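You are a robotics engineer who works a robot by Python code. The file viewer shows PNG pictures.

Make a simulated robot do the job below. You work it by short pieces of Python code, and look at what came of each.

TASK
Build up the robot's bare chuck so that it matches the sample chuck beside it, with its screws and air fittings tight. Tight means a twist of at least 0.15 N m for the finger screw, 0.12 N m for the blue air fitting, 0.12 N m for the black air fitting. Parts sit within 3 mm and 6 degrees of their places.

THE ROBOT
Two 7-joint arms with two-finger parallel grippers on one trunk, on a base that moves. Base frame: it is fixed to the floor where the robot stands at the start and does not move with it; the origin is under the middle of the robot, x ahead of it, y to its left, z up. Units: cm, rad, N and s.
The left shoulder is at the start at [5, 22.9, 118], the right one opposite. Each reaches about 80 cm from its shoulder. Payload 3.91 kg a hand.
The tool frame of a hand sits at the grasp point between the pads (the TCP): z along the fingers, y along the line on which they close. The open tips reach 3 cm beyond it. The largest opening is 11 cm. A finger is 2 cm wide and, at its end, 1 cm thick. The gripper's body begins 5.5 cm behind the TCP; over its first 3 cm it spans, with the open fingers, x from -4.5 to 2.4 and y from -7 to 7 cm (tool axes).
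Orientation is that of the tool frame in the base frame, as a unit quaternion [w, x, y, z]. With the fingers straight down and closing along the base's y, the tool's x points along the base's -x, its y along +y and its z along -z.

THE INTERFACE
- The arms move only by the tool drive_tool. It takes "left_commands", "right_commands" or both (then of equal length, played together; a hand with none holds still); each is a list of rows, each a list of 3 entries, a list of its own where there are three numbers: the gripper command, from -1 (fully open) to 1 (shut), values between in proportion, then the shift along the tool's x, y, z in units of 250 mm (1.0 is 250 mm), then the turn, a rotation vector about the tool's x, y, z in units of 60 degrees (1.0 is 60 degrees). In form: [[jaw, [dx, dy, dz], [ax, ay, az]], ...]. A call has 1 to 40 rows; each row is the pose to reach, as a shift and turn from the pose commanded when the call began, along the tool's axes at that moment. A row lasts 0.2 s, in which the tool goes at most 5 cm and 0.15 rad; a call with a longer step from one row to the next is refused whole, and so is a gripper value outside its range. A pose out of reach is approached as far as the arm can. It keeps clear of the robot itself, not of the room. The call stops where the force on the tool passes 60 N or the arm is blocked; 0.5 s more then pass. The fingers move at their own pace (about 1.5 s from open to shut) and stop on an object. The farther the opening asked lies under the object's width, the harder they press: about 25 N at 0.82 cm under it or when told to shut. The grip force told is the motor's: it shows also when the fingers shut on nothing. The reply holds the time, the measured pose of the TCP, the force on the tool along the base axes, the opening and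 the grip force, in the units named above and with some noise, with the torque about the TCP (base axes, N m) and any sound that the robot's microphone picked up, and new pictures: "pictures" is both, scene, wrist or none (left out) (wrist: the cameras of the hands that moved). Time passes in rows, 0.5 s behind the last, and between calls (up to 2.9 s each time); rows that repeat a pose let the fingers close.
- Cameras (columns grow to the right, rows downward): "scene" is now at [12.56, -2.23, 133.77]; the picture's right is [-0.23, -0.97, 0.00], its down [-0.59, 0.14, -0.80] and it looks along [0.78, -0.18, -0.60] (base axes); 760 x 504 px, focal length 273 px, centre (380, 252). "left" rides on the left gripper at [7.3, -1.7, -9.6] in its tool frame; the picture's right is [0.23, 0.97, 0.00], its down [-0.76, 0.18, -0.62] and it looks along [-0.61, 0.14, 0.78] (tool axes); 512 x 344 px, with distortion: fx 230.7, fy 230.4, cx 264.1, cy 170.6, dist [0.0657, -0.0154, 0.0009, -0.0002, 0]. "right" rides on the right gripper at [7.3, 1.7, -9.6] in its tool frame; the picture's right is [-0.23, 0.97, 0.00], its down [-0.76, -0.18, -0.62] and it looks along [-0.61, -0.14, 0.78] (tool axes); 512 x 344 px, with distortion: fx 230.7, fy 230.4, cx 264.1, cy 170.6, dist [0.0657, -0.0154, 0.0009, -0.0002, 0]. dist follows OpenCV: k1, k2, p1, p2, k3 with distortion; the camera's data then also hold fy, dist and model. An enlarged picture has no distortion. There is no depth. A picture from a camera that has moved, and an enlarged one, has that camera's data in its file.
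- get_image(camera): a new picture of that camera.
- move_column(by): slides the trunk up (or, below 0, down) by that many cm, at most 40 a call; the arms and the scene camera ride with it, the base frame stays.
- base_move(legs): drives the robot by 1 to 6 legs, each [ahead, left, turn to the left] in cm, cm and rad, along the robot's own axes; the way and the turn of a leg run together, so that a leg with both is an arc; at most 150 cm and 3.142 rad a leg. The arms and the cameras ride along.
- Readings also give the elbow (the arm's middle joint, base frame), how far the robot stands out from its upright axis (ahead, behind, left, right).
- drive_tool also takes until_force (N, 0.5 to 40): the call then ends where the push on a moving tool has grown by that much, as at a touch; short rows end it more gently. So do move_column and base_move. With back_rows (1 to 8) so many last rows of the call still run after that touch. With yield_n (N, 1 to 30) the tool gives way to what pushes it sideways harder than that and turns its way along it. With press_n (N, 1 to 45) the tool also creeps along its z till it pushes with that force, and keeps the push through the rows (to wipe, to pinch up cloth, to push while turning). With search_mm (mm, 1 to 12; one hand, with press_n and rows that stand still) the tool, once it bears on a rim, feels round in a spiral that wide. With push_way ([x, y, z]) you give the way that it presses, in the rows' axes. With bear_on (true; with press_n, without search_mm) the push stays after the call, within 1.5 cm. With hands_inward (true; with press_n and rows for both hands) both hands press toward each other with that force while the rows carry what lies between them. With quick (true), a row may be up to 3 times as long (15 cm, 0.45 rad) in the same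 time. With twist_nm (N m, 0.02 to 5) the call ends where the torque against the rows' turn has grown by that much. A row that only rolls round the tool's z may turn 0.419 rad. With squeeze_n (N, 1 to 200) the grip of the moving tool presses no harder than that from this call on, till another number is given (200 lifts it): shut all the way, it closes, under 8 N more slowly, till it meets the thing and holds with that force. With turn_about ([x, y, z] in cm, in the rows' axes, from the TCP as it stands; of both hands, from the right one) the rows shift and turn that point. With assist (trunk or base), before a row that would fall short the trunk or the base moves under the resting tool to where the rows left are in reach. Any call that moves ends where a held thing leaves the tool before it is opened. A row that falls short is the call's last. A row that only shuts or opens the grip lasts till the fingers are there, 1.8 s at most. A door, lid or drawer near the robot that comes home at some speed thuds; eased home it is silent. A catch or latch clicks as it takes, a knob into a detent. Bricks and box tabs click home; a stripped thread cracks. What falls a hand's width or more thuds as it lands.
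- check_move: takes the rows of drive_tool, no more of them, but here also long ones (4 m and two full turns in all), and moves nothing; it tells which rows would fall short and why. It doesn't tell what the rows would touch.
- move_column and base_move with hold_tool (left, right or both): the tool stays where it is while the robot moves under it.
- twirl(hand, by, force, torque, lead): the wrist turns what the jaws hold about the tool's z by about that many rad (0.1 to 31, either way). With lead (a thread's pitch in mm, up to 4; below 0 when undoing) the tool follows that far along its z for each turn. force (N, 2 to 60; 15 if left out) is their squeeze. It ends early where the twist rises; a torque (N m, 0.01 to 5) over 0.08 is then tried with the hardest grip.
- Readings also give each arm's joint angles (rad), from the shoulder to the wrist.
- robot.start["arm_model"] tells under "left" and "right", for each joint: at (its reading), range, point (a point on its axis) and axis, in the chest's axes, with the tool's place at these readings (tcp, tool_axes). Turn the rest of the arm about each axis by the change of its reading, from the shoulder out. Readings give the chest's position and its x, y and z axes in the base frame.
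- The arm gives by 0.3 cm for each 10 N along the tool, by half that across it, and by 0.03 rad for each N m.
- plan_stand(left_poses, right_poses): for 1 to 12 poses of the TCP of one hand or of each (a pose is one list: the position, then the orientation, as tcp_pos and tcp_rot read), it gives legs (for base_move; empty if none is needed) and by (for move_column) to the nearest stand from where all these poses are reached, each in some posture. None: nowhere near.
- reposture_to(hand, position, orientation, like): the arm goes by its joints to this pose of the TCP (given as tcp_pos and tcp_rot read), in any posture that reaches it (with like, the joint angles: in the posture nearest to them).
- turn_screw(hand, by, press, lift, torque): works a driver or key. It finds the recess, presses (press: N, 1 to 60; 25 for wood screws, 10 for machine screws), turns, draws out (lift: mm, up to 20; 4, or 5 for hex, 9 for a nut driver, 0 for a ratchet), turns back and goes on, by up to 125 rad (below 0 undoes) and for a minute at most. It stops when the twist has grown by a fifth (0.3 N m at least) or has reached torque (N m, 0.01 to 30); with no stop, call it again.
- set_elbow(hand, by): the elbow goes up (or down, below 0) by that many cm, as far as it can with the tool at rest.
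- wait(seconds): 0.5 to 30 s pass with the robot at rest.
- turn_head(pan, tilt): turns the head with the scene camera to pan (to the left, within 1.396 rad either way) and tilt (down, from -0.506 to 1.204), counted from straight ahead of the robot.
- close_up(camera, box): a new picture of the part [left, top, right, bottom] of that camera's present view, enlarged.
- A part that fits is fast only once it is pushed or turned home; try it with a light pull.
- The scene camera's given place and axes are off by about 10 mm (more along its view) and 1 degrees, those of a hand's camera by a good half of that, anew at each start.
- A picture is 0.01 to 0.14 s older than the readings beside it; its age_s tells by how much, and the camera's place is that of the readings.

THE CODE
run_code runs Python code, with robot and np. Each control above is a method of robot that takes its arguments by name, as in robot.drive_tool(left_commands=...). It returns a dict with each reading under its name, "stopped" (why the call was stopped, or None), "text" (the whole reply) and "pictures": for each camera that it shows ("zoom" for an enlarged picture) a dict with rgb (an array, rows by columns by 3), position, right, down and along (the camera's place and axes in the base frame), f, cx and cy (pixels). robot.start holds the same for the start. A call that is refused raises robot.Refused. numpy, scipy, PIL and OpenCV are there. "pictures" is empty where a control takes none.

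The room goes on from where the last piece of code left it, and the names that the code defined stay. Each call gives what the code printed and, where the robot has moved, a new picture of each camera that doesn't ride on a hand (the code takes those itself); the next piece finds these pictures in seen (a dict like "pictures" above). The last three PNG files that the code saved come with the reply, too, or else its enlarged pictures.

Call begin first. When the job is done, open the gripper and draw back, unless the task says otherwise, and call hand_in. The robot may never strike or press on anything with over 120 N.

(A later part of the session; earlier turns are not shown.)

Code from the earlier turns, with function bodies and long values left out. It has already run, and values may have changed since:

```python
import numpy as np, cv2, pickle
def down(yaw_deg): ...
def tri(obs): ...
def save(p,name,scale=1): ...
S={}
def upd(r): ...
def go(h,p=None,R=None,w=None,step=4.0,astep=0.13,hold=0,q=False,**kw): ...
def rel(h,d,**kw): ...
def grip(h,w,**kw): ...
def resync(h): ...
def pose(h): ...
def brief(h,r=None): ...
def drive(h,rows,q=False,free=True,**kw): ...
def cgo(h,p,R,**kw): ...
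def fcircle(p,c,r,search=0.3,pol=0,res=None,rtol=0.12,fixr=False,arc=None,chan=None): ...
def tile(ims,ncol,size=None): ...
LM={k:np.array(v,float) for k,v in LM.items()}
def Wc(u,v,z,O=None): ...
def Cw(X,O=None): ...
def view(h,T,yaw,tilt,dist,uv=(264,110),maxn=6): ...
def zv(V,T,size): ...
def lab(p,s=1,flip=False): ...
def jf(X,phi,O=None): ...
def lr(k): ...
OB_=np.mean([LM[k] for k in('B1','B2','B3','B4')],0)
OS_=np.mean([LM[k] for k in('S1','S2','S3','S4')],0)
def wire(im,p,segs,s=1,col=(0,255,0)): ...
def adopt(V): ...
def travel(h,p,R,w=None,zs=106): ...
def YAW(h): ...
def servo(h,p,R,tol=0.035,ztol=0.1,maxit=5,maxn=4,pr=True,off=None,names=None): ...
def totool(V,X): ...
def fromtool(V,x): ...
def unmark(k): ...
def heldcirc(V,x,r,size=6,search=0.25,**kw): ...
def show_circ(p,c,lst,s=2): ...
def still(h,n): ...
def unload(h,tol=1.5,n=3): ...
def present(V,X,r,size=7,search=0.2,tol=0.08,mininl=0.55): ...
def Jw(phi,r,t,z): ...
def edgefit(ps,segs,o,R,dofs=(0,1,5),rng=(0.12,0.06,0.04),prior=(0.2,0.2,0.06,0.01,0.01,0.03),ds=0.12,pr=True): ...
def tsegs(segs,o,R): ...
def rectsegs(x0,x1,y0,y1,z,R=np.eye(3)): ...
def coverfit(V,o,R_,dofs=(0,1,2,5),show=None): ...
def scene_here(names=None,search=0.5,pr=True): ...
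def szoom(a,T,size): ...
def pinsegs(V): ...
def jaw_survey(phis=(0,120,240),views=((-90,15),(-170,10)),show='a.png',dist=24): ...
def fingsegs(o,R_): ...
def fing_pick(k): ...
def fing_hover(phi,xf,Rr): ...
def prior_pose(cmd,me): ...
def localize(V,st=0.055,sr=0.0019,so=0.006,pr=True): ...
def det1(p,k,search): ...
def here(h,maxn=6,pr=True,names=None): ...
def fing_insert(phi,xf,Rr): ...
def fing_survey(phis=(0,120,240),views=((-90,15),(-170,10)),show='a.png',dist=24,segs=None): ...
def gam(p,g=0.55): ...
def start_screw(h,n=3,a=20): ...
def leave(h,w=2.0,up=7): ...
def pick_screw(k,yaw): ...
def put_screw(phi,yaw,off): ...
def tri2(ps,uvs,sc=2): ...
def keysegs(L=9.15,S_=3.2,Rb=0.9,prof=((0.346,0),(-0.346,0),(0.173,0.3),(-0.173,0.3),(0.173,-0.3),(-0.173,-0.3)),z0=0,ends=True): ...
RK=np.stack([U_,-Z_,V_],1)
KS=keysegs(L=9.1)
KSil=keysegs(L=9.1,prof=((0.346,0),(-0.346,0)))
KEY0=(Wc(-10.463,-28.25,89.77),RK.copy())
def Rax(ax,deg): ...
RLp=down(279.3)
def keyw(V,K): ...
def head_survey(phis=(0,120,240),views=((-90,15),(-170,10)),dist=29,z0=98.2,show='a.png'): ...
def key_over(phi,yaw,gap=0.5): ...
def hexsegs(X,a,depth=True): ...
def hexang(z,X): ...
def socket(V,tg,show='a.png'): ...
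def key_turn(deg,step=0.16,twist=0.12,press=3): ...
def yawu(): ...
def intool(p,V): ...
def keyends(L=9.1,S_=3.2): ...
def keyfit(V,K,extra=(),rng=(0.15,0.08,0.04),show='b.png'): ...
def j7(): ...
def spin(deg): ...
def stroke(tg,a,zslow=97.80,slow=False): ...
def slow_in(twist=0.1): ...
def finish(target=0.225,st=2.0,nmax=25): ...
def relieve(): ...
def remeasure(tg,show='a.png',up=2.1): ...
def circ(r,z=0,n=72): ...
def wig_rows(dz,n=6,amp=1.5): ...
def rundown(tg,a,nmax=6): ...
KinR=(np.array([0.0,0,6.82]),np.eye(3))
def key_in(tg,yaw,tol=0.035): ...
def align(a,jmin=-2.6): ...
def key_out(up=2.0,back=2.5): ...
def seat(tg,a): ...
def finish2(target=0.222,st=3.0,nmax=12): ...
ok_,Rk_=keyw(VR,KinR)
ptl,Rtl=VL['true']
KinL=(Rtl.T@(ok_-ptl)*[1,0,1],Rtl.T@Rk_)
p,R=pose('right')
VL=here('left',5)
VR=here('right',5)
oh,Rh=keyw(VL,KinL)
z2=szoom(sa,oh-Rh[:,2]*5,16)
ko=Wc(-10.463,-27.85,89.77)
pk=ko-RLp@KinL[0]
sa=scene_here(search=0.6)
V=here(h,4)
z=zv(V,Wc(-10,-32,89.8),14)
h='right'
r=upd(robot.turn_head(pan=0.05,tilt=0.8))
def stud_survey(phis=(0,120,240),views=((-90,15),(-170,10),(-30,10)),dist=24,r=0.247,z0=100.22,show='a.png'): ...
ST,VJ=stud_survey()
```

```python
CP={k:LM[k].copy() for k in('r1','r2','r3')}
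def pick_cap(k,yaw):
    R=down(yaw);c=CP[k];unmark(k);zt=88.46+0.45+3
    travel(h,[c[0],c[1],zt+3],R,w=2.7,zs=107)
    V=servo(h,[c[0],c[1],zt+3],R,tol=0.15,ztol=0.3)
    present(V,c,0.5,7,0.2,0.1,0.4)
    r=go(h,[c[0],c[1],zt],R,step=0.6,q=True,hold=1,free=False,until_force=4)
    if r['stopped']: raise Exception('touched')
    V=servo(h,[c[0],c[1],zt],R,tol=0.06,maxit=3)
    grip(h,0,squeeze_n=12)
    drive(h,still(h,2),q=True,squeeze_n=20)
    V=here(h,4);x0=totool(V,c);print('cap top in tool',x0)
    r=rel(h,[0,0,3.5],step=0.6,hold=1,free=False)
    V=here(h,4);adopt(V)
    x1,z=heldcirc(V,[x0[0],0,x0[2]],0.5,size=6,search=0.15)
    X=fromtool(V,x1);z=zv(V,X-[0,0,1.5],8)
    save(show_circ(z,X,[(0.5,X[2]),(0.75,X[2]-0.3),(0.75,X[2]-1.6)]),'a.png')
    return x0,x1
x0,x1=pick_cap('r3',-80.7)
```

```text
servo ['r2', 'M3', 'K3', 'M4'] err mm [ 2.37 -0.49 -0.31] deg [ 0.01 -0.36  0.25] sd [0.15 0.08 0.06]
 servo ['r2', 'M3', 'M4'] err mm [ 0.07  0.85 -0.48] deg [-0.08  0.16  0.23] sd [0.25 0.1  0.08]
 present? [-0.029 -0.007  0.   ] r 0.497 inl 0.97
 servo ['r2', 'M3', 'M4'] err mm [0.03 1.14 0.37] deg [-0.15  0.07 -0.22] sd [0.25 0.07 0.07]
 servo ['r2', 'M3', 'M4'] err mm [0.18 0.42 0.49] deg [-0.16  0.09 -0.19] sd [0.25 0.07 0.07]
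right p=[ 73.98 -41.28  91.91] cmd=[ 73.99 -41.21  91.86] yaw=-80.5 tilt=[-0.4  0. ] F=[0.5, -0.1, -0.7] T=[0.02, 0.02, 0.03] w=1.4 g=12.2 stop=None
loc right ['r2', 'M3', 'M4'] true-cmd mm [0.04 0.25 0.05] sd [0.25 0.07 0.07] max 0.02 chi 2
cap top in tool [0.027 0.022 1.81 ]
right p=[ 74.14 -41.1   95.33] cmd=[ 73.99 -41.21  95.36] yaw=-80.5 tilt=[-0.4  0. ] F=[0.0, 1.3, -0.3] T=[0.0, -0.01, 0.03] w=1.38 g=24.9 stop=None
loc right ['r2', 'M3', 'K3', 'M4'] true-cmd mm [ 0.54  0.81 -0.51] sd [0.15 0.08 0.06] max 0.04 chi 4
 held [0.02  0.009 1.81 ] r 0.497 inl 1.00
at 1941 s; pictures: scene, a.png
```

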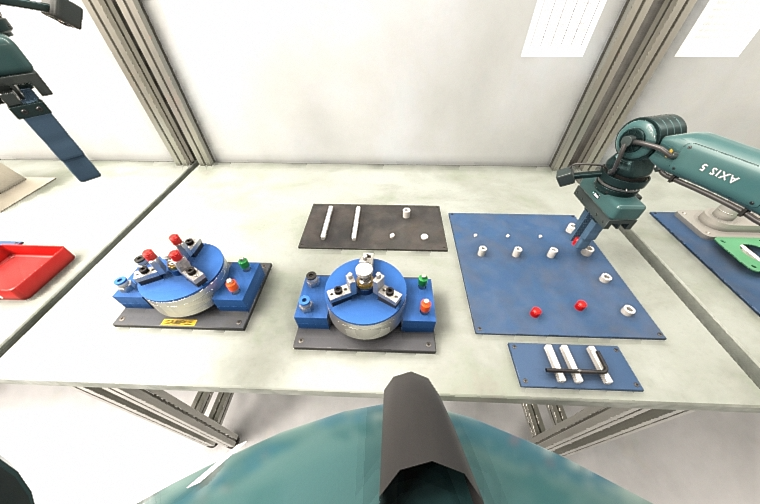

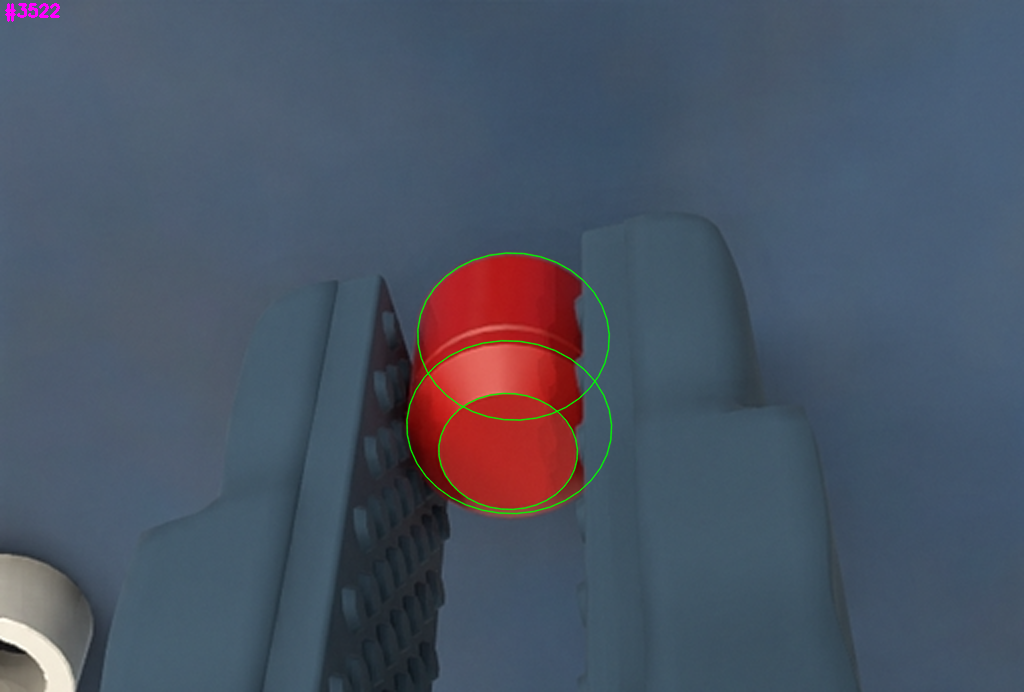

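```python
def put_cap(phi,yaw,x1):
    off=np.array([x1[0],0,x1[2]+1.6]);R=down(yaw);tg=ST[phi].copy()
    travel(h,tg+[0,0,3]-R@off,R,zs=108)
    V=servo(h,tg+[0,0,3],R,off=off,tol=0.12,ztol=0.25)
    z=zv(V,tg,5);o=fcircle(z,tg,0.25,0.2,0,rtol=0.08);print('stud',(o['X']-tg).round(3),o['r'],o['inl'])
    save(show_circ(z,tg,[(0.25,tg[2])]),'b.png')
    if o['inl']>0.6 and np.linalg.norm(o['X']-tg)>0.06: raise Exception('stud moved')
    r=go(h,tg+[0,0,0.25]-R@off,R,q=True,hold=1,step=0.5,free=False,until_force=3)
    if r['stopped']: raise Exception('touched')
    V=servo(h,tg+[0,0,0.25],R,off=off,tol=0.035,maxit=7)
    r=rel(h,[0,0,-1.45],step=0.12,free=False,until_force=4)
    V=here(h,4);b=fromtool(V,off);print('cap bottom',b,b-tg,'top',b[2]+1.6)
    z=zv(V,tg,7);save(show_circ(z,fromtool(V,x1),[(0.5,b[2]+1.6)]),'a.png')
    return V,b
V,b=put_cap(0,-170.7,x1)
```

```text
big tracking error [ 0.411 -0.19   0.11 ]
 servo ['kf2', 'bf2', 'B2', 'B4'] err mm [ 1.84 -0.27  0.57] deg [ 0.04 -0.17 -0.18] sd [0.22 0.23 0.1 ]
 servo ['kf2', 'bf2', 'B2', 'B4'] err mm [ 0.79  0.17 -0.1 ] deg [ 0.04 -0.16 -0.21] sd [0.23 0.23 0.1 ]
stud [ 0.021 -0.026  0.   ] 0.24918608866250483 0.9722222222222222
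 servo ['kf2', 'bf2', 'B2', 'M1'] err mm [ 1.23 -0.71 -0.76] deg [ 0.15 -0.15  0.27] sd [0.21 0.2  0.1 ]
 servo ['kf2', 'bf2', 'B2', 'M1'] err mm [ 0.13 -0.79 -0.71] deg [ 0.12 -0.13  0.29] sd [0.21 0.2  0.1 ]
 servo ['kf2', 'bf2', 'B3', 'B2'] err mm [-0.16  0.08  0.47] deg [ 0.01  0.38 -0.24] sd [0.2  0.2  0.09]
right p=[ 54.64  -0.65 103.3 ] cmd=[ 54.64  -0.65 103.3 ] yaw=-170.5 tilt=[-0.3 -0.4] F=[0.1, -0.1, -1.5] T=[-0.02, -0.01, 0.0] w=1.38 g=24.8 stop=stopped in row 9 (right hand): the force on the tool changed by as much as was asked; the commanded pose now lies on the row's line, as far along as the tool got | stopped in row 9 (right hand): the force on the tool changed by as much as was asked; the commanded pose now lies on the row's line, as far along as the tool got
loc right ['kf2', 'bf2', 'B2', 'M1'] true-cmd mm [ 0.36 -0.47 -1.06] sd [0.2  0.19 0.1 ] max 0.05 chi 10
cap bottom [54.723 -0.701 99.784] [-0.005  0.036 -0.47 ] top 101.38368239890018
at 1951 s; pictures: scene, b.png, a.png
```

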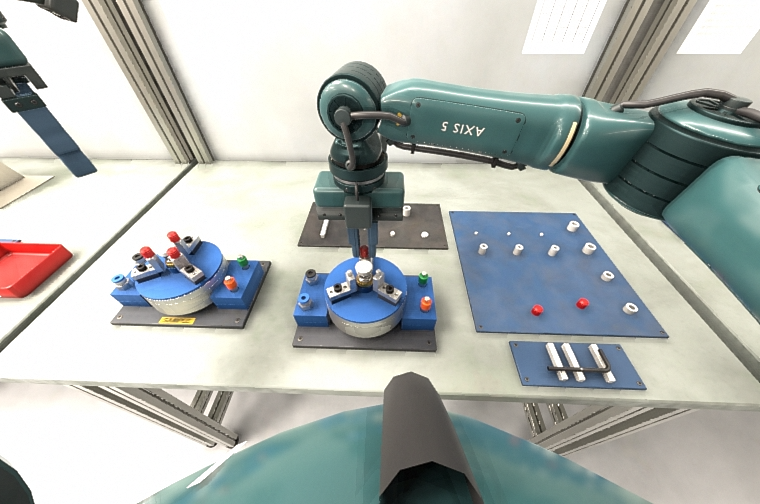

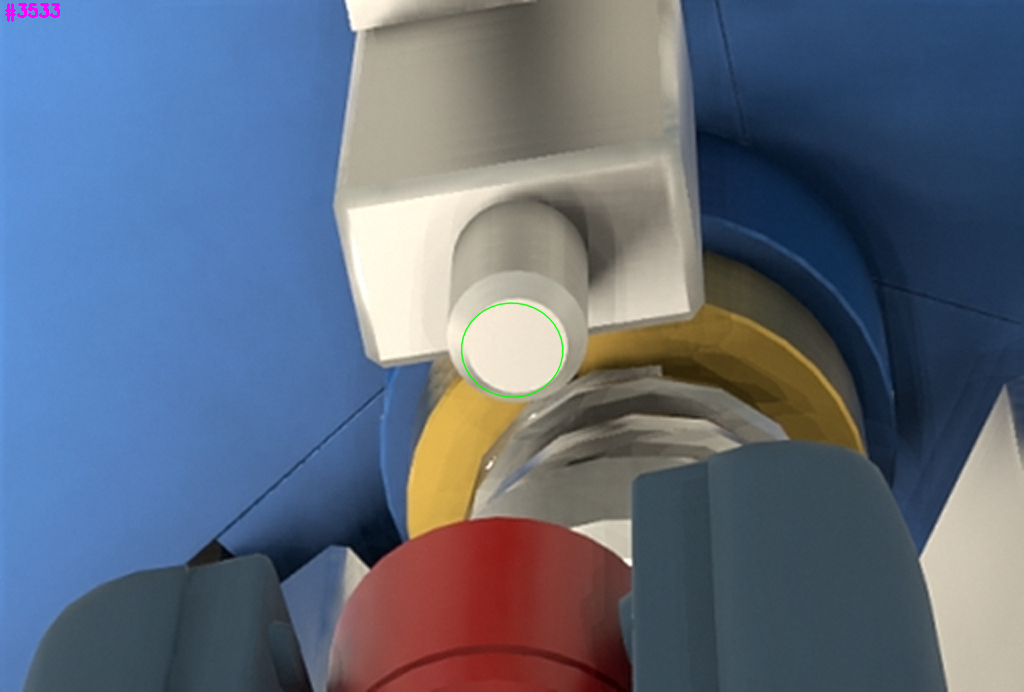

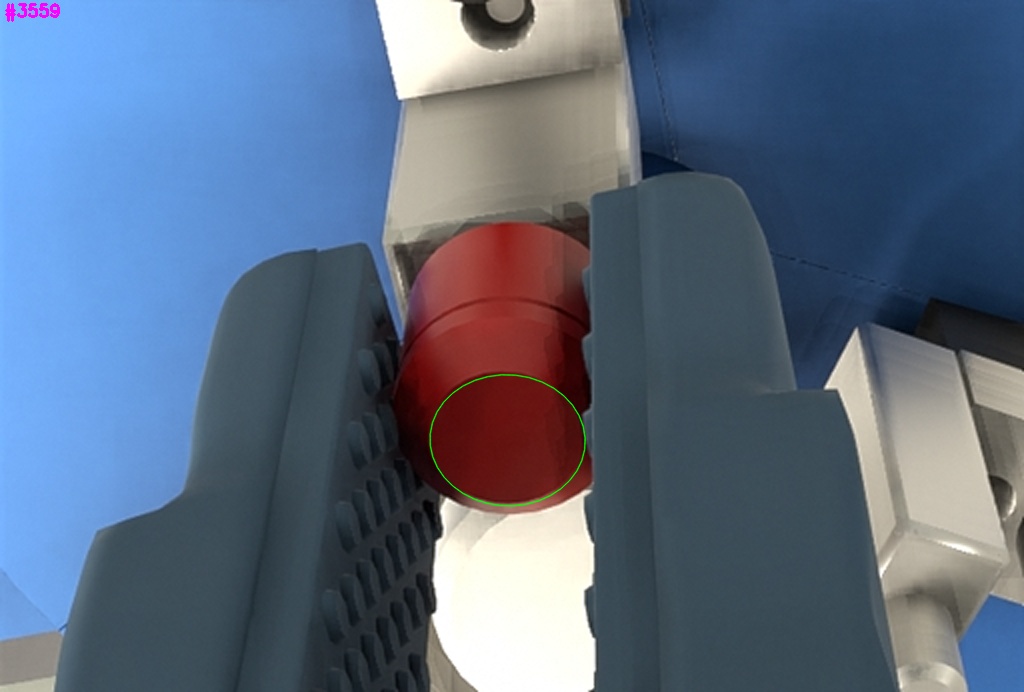

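```python
def press_cap(x1,N,n=10):
    r=drive(h,still(h,n),press_n=N)
    V=here(h,4,pr=False);c=fromtool(V,x1)
    z=zv(V,c,7);o=fcircle(gam(z,0.6),c,0.5,0.2,0,rtol=0.06)
    print(' top (tool) %.3f'%c[2],'seen',totool(V,o['X']).round(3),round(o['r'],3),round(o['inl'],2))
    save(show_circ(z,c,[(0.5,c[2]),(0.75,c[2]-1.6)]),'a.png');return c
c=press_cap(x1,10)
```

```text
right p=[ 54.56  -0.73 102.57] cmd=[ 54.56  -0.73 102.57] yaw=-170.5 tilt=[ 0.  -0.5] F=[0.1, -0.6, 9.6] T=[0.01, -0.02, 0.02] w=1.38 g=25.1 stop=None | heard: snap
 top (tool) 100.832 seen [0.044 0.002 1.811] 0.498 0.94
at 1953 s; pictures: scene, a.png
```

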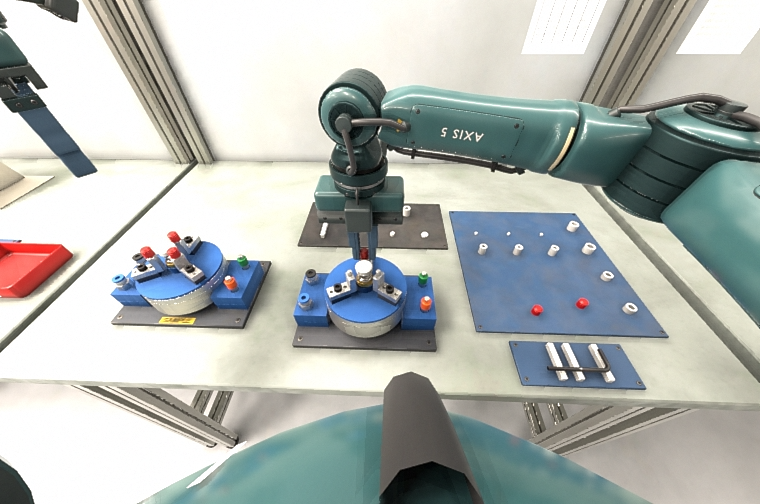

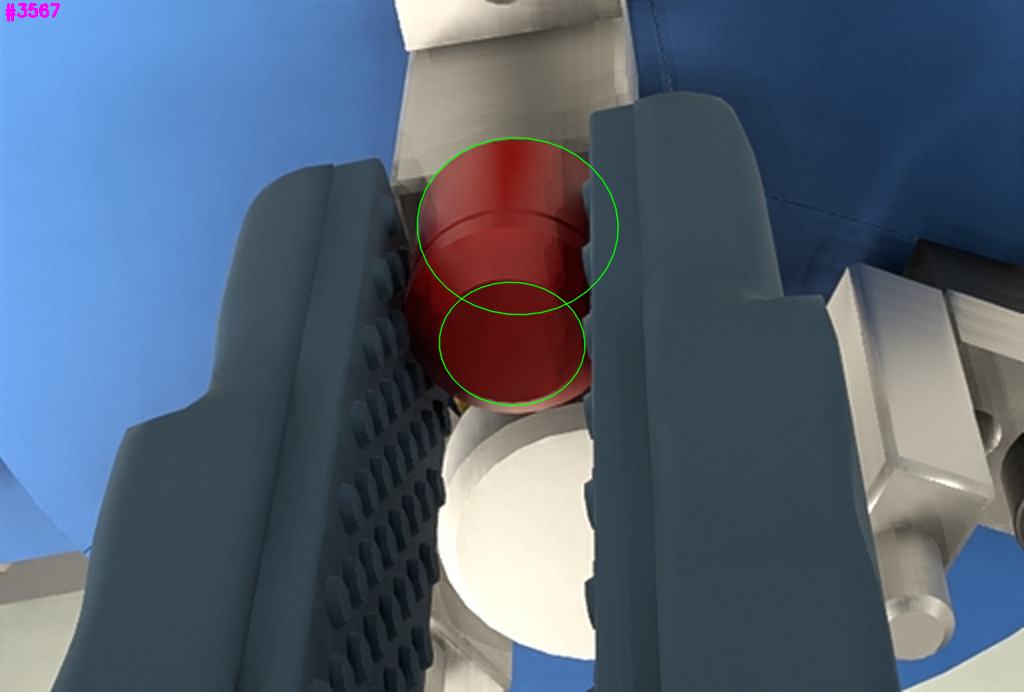

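```python
unload(h,tol=1.5,n=3);leave(h,w=2.2,up=6)
x0,x1=pick_cap('r2',-50.7)
V,b=put_cap(120,-50.7,x1)
```

```text
unloaded [-0.2  -0.17  0.19]
 servo ['K3', 'K4'] err mm [ 1.26 -0.08  0.03] deg [-0.11 -0.1   0.22] sd [0.14 0.24 0.31]
 present? [-0.006  0.019  0.   ] r 0.498 inl 0.97
 servo ['K3', 'K4'] err mm [-1.44 -0.14  1.01] deg [ 0.15 -0.01 -0.2 ] sd [0.11 0.24 0.29]
 servo ['K3', 'K4'] err mm [-0.19 -0.34  0.16] deg [ 0.2  -0.01 -0.29] sd [0.11 0.24 0.29]
right p=[ 60.22 -39.42  91.92] cmd=[ 60.21 -39.36  91.89] yaw=-50.7 tilt=[-0.3 -0.1] F=[0.6, 0.0, -0.7] T=[0.02, 0.0, 0.03] w=1.44 g=11.9 stop=None
loc right ['K3', 'K4'] true-cmd mm [ 0.01 -0.27  0.34] sd [0.11 0.24 0.29] max 0.01 chi 0
cap top in tool [ 0.016 -0.017  1.851]
right p=[ 60.23 -39.34  95.47] cmd=[ 60.21 -39.36  95.39] yaw=-50.7 tilt=[-0.3 -0. ] F=[0.5, 0.8, -0.3] T=[-0.02, -0.01, -0.01] w=1.42 g=25.2 stop=None
loc right ['K3', 'K4', 'M4'] true-cmd mm [-0.35  0.03  0.61] sd [0.14 0.13 0.21] max 0.02 chi 3
 held [0.028 0.    1.851] r 0.499 inl 0.99
 servo ['kf2', 'B2', 'B4', 'K1'] err mm [ 1.14  0.87 -1.07] deg [-0.08  0.1   0.05] sd [0.21 0.12 0.12]
 servo ['kf2', 'B2', 'B4', 'K1'] err mm [-0.58  0.49  0.18] deg [-0.03 -0.04  0.11] sd [0.21 0.12 0.13]
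stud [-0.004  0.019  0.   ] 0.2490295605608868 0.9722222222222222
 servo ['kf2', 'B2', 'B4', 'K1'] err mm [ 0.2  -0.42 -0.57] deg [-0.05  0.02  0.08] sd [0.18 0.1  0.12]
 servo ['kf2', 'B2', 'B4', 'K1'] err mm [ 0.27 -0.32 -0.56] deg [-0.06  0.02  0.07] sd [0.18 0.1  0.12]
 servo ['kf2', 'B2', 'B4', 'K1'] err mm [-0.24  0.69 -0.58] deg [-0.07 -0.02 -0.37] sd [0.18 0.1  0.12]
 servo ['kf2', 'B2', 'B4', 'K1'] err mm [ 0.13 -0.25 -0.55] deg [-0.05 -0.02  0.06] sd [0.18 0.1  0.12]
right p=[ 50.75   0.52 103.24] cmd=[ 50.75   0.52 103.24] yaw=-50.8 tilt=[0.2 0.1] F=[1.3, 0.3, -0.6] T=[0.02, 0.0, 0.0] w=1.42 g=25.3 stop=stopped in row 9 (right hand): the force on the tool changed by as much as was asked; the commanded pose now lies on the row's line, as far along as the tool got | stopped in row 9 (right hand): the force on the tool changed by as much as was asked; the commanded pose now lies on the row's line, as far along as the tool got
loc right ['kf2', 'B2', 'B4', 'K1'] true-cmd mm [-1.75  0.17 -0.45] sd [0.17 0.09 0.12] max 0.08 chi 14
cap bottom [50.551  0.563 99.743] [ 0.02   0.003 -0.51 ] top 101.3434899978691
at 1980 s; pictures: scene, b.png, a.png
```

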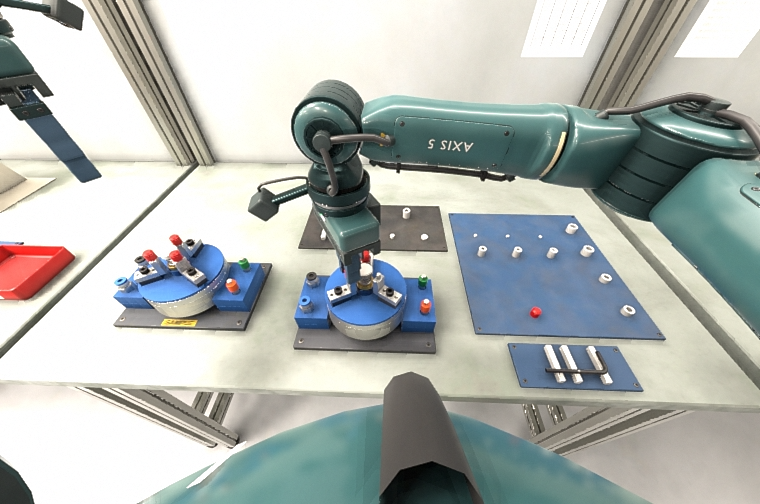

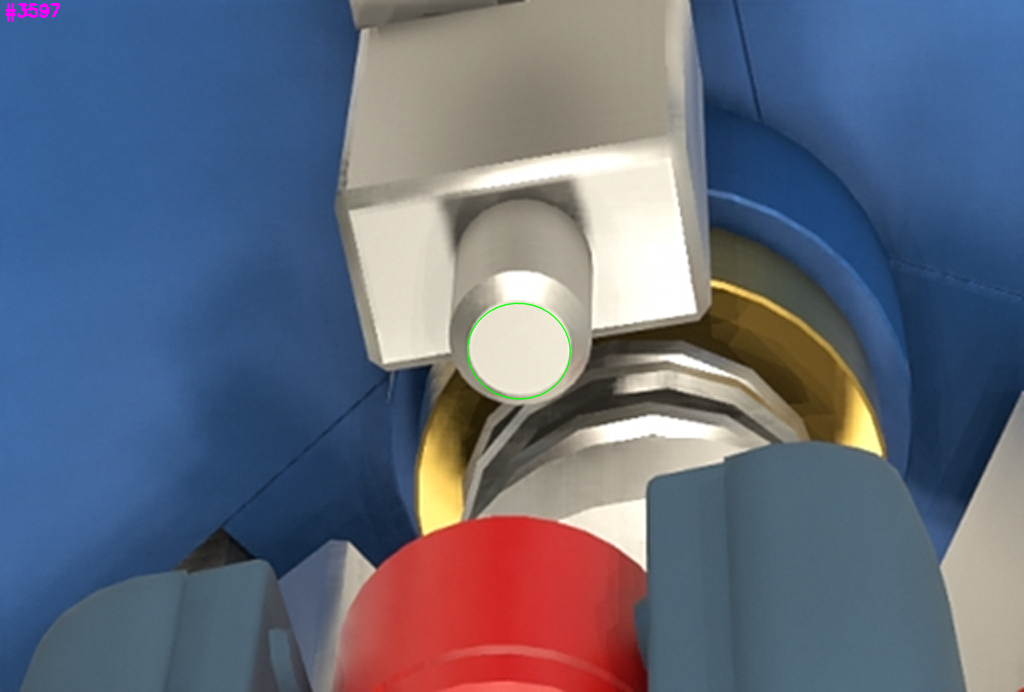

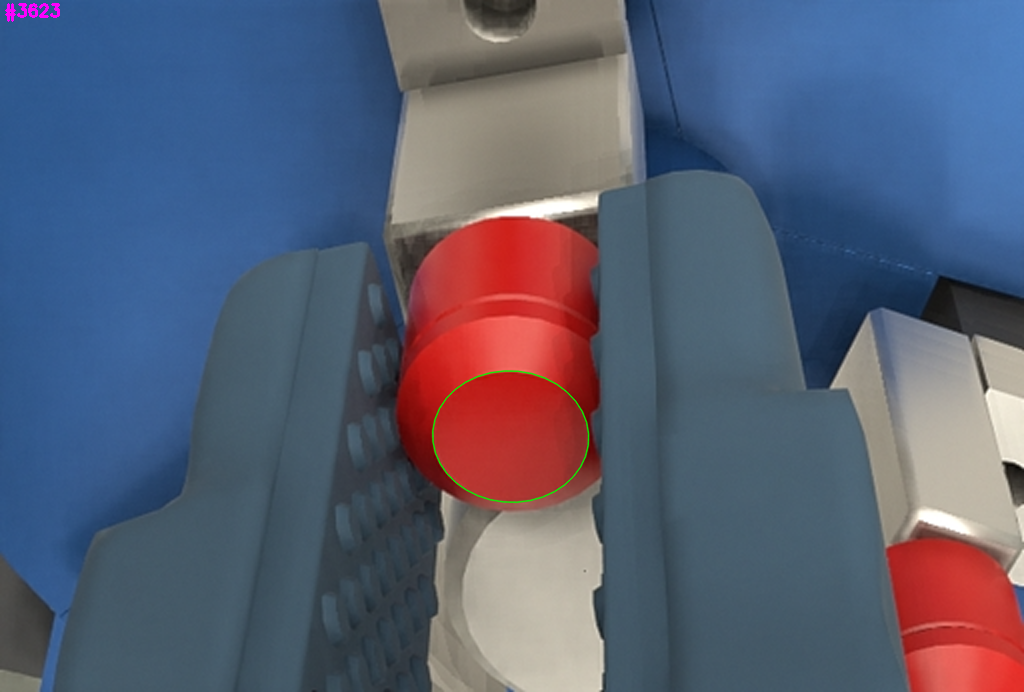

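```python
c=press_cap(x1,10)
assert c[2]<101.0
unload(h,tol=1.5,n=3);leave(h,w=2.2,up=6)
x0,x1=pick_cap('r1',-110.7)
V,b=put_cap(240,-110.7,x1)
```

```text
right p=[ 50.6    0.58 102.65] cmd=[ 50.6    0.58 102.65] yaw=-50.8 tilt=[ 0.1 -0. ] F=[-0.4, -0.9, 10.3] T=[-0.07, -0.02, 0.0] w=1.42 g=25.4 stop=None | heard: snap
 top (tool) 100.794 seen [ 0.027 -0.002  1.851] 0.497 0.96
 unloaded [ 0.26  0.1  -0.07]
 servo ['M1', 'K2', 'K1'] err mm [ 0.69 -1.07  0.  ] deg [ 0.1  -0.   -0.37] sd [0.13 0.15 0.24]
 present? [-0.003 -0.01   0.   ] r 0.497 inl 1.00
 servo ['M1', 'K2', 'K1'] err mm [-1.31  1.3   0.68] deg [ 0.06 -0.09  0.06] sd [0.11 0.12 0.22]
 servo ['M1', 'K2', 'K1'] err mm [-0.06  0.45 -0.25] deg [ 0.04 -0.03  0.1 ] sd [0.11 0.12 0.22]
right p=[ 57.1  -31.2   91.89] cmd=[ 57.1  -31.14  91.93] yaw=-110.9 tilt=[-0.2  0. ] F=[0.2, 0.3, -0.5] T=[0.0, -0.03, 0.04] w=1.43 g=11.9 stop=None
loc right ['M1', 'K2', 'K1'] true-cmd mm [-0.03  0.48  0.12] sd [0.11 0.12 0.22] max 0.01 chi 3
cap top in tool [-0.002 -0.003  1.887]
right p=[ 57.21 -31.25  95.48] cmd=[ 57.1  -31.14  95.43] yaw=-110.9 tilt=[-0.2  0. ] F=[0.7, -0.2, 0.1] T=[0.02, -0.01, 0.0] w=1.39 g=25.0 stop=None
loc right ['M1', 'K2', 'K1'] true-cmd mm [ 0.05 -0.34  0.84] sd [0.13 0.16 0.24] max 0.02 chi 3
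 held [-0.028  0.006  1.887] r 0.497 inl 0.96
 servo ['B1', 'B3', 'C4', 'M1'] err mm [-1.15 -0.77  1.08] deg [0.1  0.03 0.17] sd [0.14 0.14 0.08]
 servo ['B1', 'B3', 'C4', 'M1'] err mm [-0.01 -0.52  0.03] deg [0.09 0.03 0.18] sd [0.14 0.15 0.08]
stud [-0.004  0.016  0.   ] 0.24841036830243188 0.9166666666666666
 servo ['B1', 'B3', 'C4', 'M1'] err mm [ 0.56  0.34 -0.29] deg [-0.39 -0.14 -0.31] sd [0.12 0.12 0.07]
 servo ['B1', 'B3', 'C4', 'M1'] err mm [-0.72 -0.03 -0.34] deg [ 0.05 -0.03  0.18] sd [0.12 0.12 0.07]
 servo ['B1', 'B3', 'C4', 'M1'] err mm [ 0.66  0.27 -0.28] deg [ 0.08 -0.01  0.15] sd [0.12 0.12 0.07]
 servo ['B1', 'B3', 'C4', 'M1'] err mm [-0.55  0.25 -0.37] deg [ 0.07 -0.02 -0.33] sd [0.12 0.12 0.07]
 servo ['B1', 'B3', 'C4', 'M1'] err mm [ 0.58  0.36 -0.31] deg [ 0.07 -0.01 -0.36] sd [0.12 0.12 0.07]
 servo ['B1', 'B3', 'C4', 'M1'] err mm [0.5  0.36 0.63] deg [ 0.07 -0.02  0.15] sd [0.12 0.12 0.07]
 servo ['B1', 'B3', 'C4', 'M1'] err mm [-0.64  0.17  0.1 ] deg [ 0.08 -0.01  0.17] sd [0.12 0.12 0.07]
 servo ['B1', 'B3', 'C4', 'M1'] err mm [-0.44  0.14  0.16] deg [0.07 0.   0.14] sd [0.12 0.12 0.07]
right p=[ 51.48  -3.6  103.35] cmd=[ 51.48  -3.6  103.35] yaw=-110.9 tilt=[ 0.4 -0.3] F=[-0.1, -0.1, 0.3] T=[-0.01, 0.04, -0.03] w=1.39 g=25.1 stop=stopped in row 9 (right hand): the force on the tool changed by as much as was asked; the commanded pose now lies on the row's line, as far along as the tool got | stopped in row 9 (right hand): the force on the tool changed by as much as was asked; the commanded pose now lies on the row's line, as far along as the tool got
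loc right ['B1', 'B3', 'C4', 'M1'] true-cmd mm [-0.86 -0.35 -0.55] sd [0.11 0.12 0.07] max 0.02 chi 6
cap bottom [51.405 -3.636 99.808] [-0.017  0.017 -0.448] top 101.40758095256895
at 2008 s; pictures: scene, b.png, a.png
```

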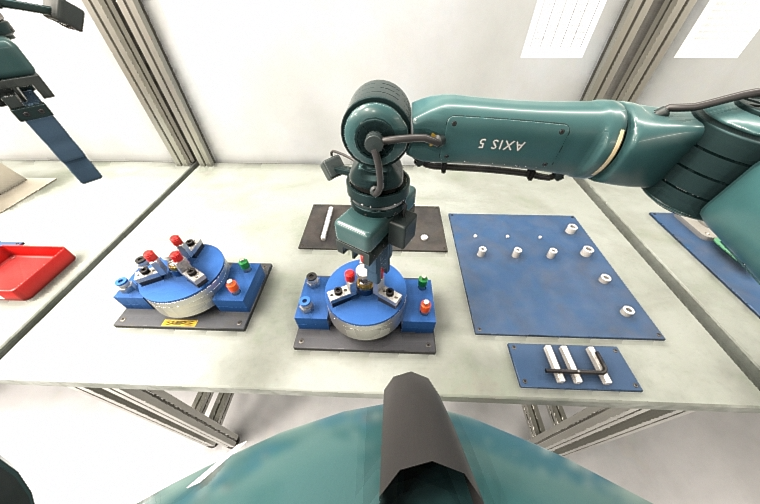

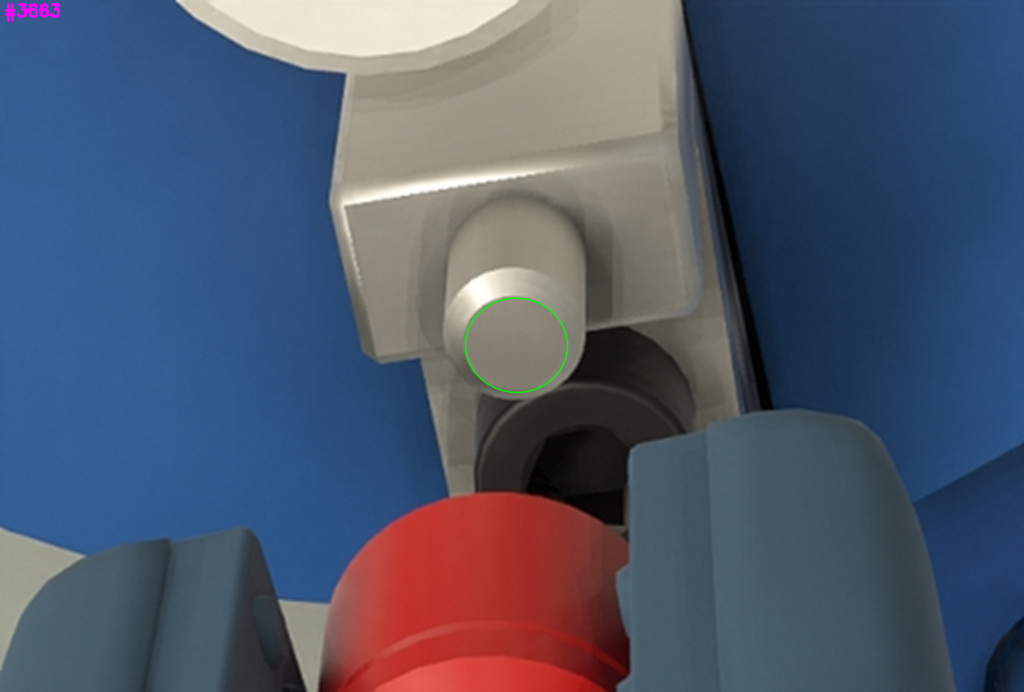

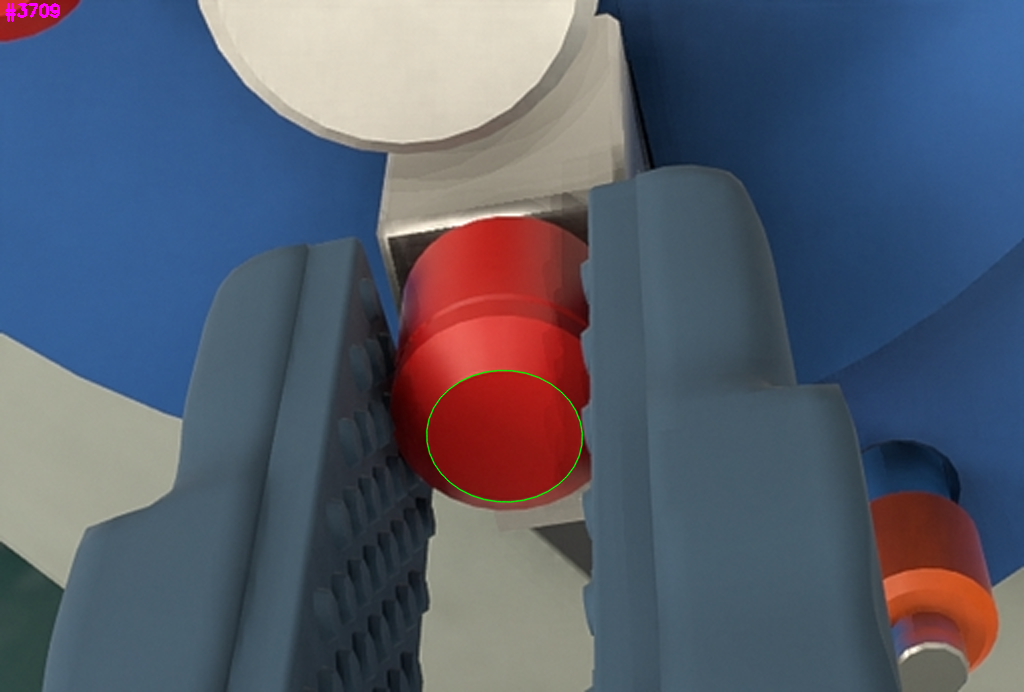

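```python
c=press_cap(x1,10)
assert c[2]<101.0
unload(h,tol=1.5,n=3);leave(h,w=2.2,up=7)
cgo('right',[54,-40,116],down(-150),w=11,step=3,q=True)
print(OS_,OB_,YAW('left'))
CMPV={}
views=((99.3,10),(189.3,5),(30,5))
for nm,O in(('S',OS_),('B',OB_)):
    for k,(yw,tl) in (enumerate(views) if nm=='S' else reversed(list(enumerate(views)))):
        y0=YAW('left')
        if abs(y0-yw)>120: cgo('left',pose('left')[0],down((y0+yw)/2),q=True)
        V=view('left',Wc(0,0,96,O),yw,tl,29,uv=(264,100));adopt(V)
        d=dict(V=V,all=zv(V,Wc(0,0,96,O),30),mid=zv(V,Wc(0,0,97,O),16),top=zv(V,Wc(0,0,100,O),10),L=zv(V,Wc(0,9.6,94,O),11),R=zv(V,Wc(0,-9.6,94,O),11))
        CMPV[nm,k]=d
save(tile([lab(CMPV[nm,k]['all'],1.5) for k in range(3) for nm in 'SB'],2),'a.png')
save(tile([lab(CMPV[nm,k]['mid'],1.5) for k in range(3) for nm in 'SB'],2),'b.png')
```

```text
right p=[ 51.42  -3.71 102.67] cmd=[ 51.42  -3.71 102.67] yaw=-110.9 tilt=[ 0.5 -0.3] F=[-0.5, -1.4, 11.5] T=[-0.06, 0.02, 0.01] w=1.39 g=25.0 stop=None | heard: snap
 top (tool) 100.819 seen [-0.025  0.006  1.887] 0.493 0.96
 unloaded [ 0.15  0.14 -0.19]
[49.849 31.774 88.966] [52.21  -1.264 88.961] 149.98224098865268
loc left ['S4', 'S2', 'S1'] true-cmd mm [-0.49  0.21  0.07] sd [0.28 0.35 0.11] max 0.01 chi 2
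loc left ['S3', 'S1', 'kf2', 'S4', 'bf2', 'B2'] true-cmd mm [-0.25  0.01  0.54] sd [0.23 0.19 0.11] max 0.09 chi 8
loc left ['S3', 'S1', 'S2', 'C1'] true-cmd mm [ 0.15  0.1  -0.67] sd [0.25 0.24 0.11] max 0.03 chi 2
loc left ['bf2', 'kf2', 'B3', 'B1', 'B2', 'S4'] true-cmd mm [ 0.37 -0.23 -1.17] sd [0.2  0.16 0.1 ] max 0.07 chi 6
loc left ['kf2', 'bf2', 'B3', 'B1', 'B4', 'S4'] true-cmd mm [-0.48  0.02  0.82] sd [0.19 0.14 0.08] max 0.07 chi 5
loc left ['kf2', 'bf2', 'B4', 'B2', 'B1', 'S4'] true-cmd mm [-0.4   0.41 -0.25] sd [0.2  0.17 0.09] max 0.04 chi 19
at 2040 s; pictures: scene, a.png, b.png
```

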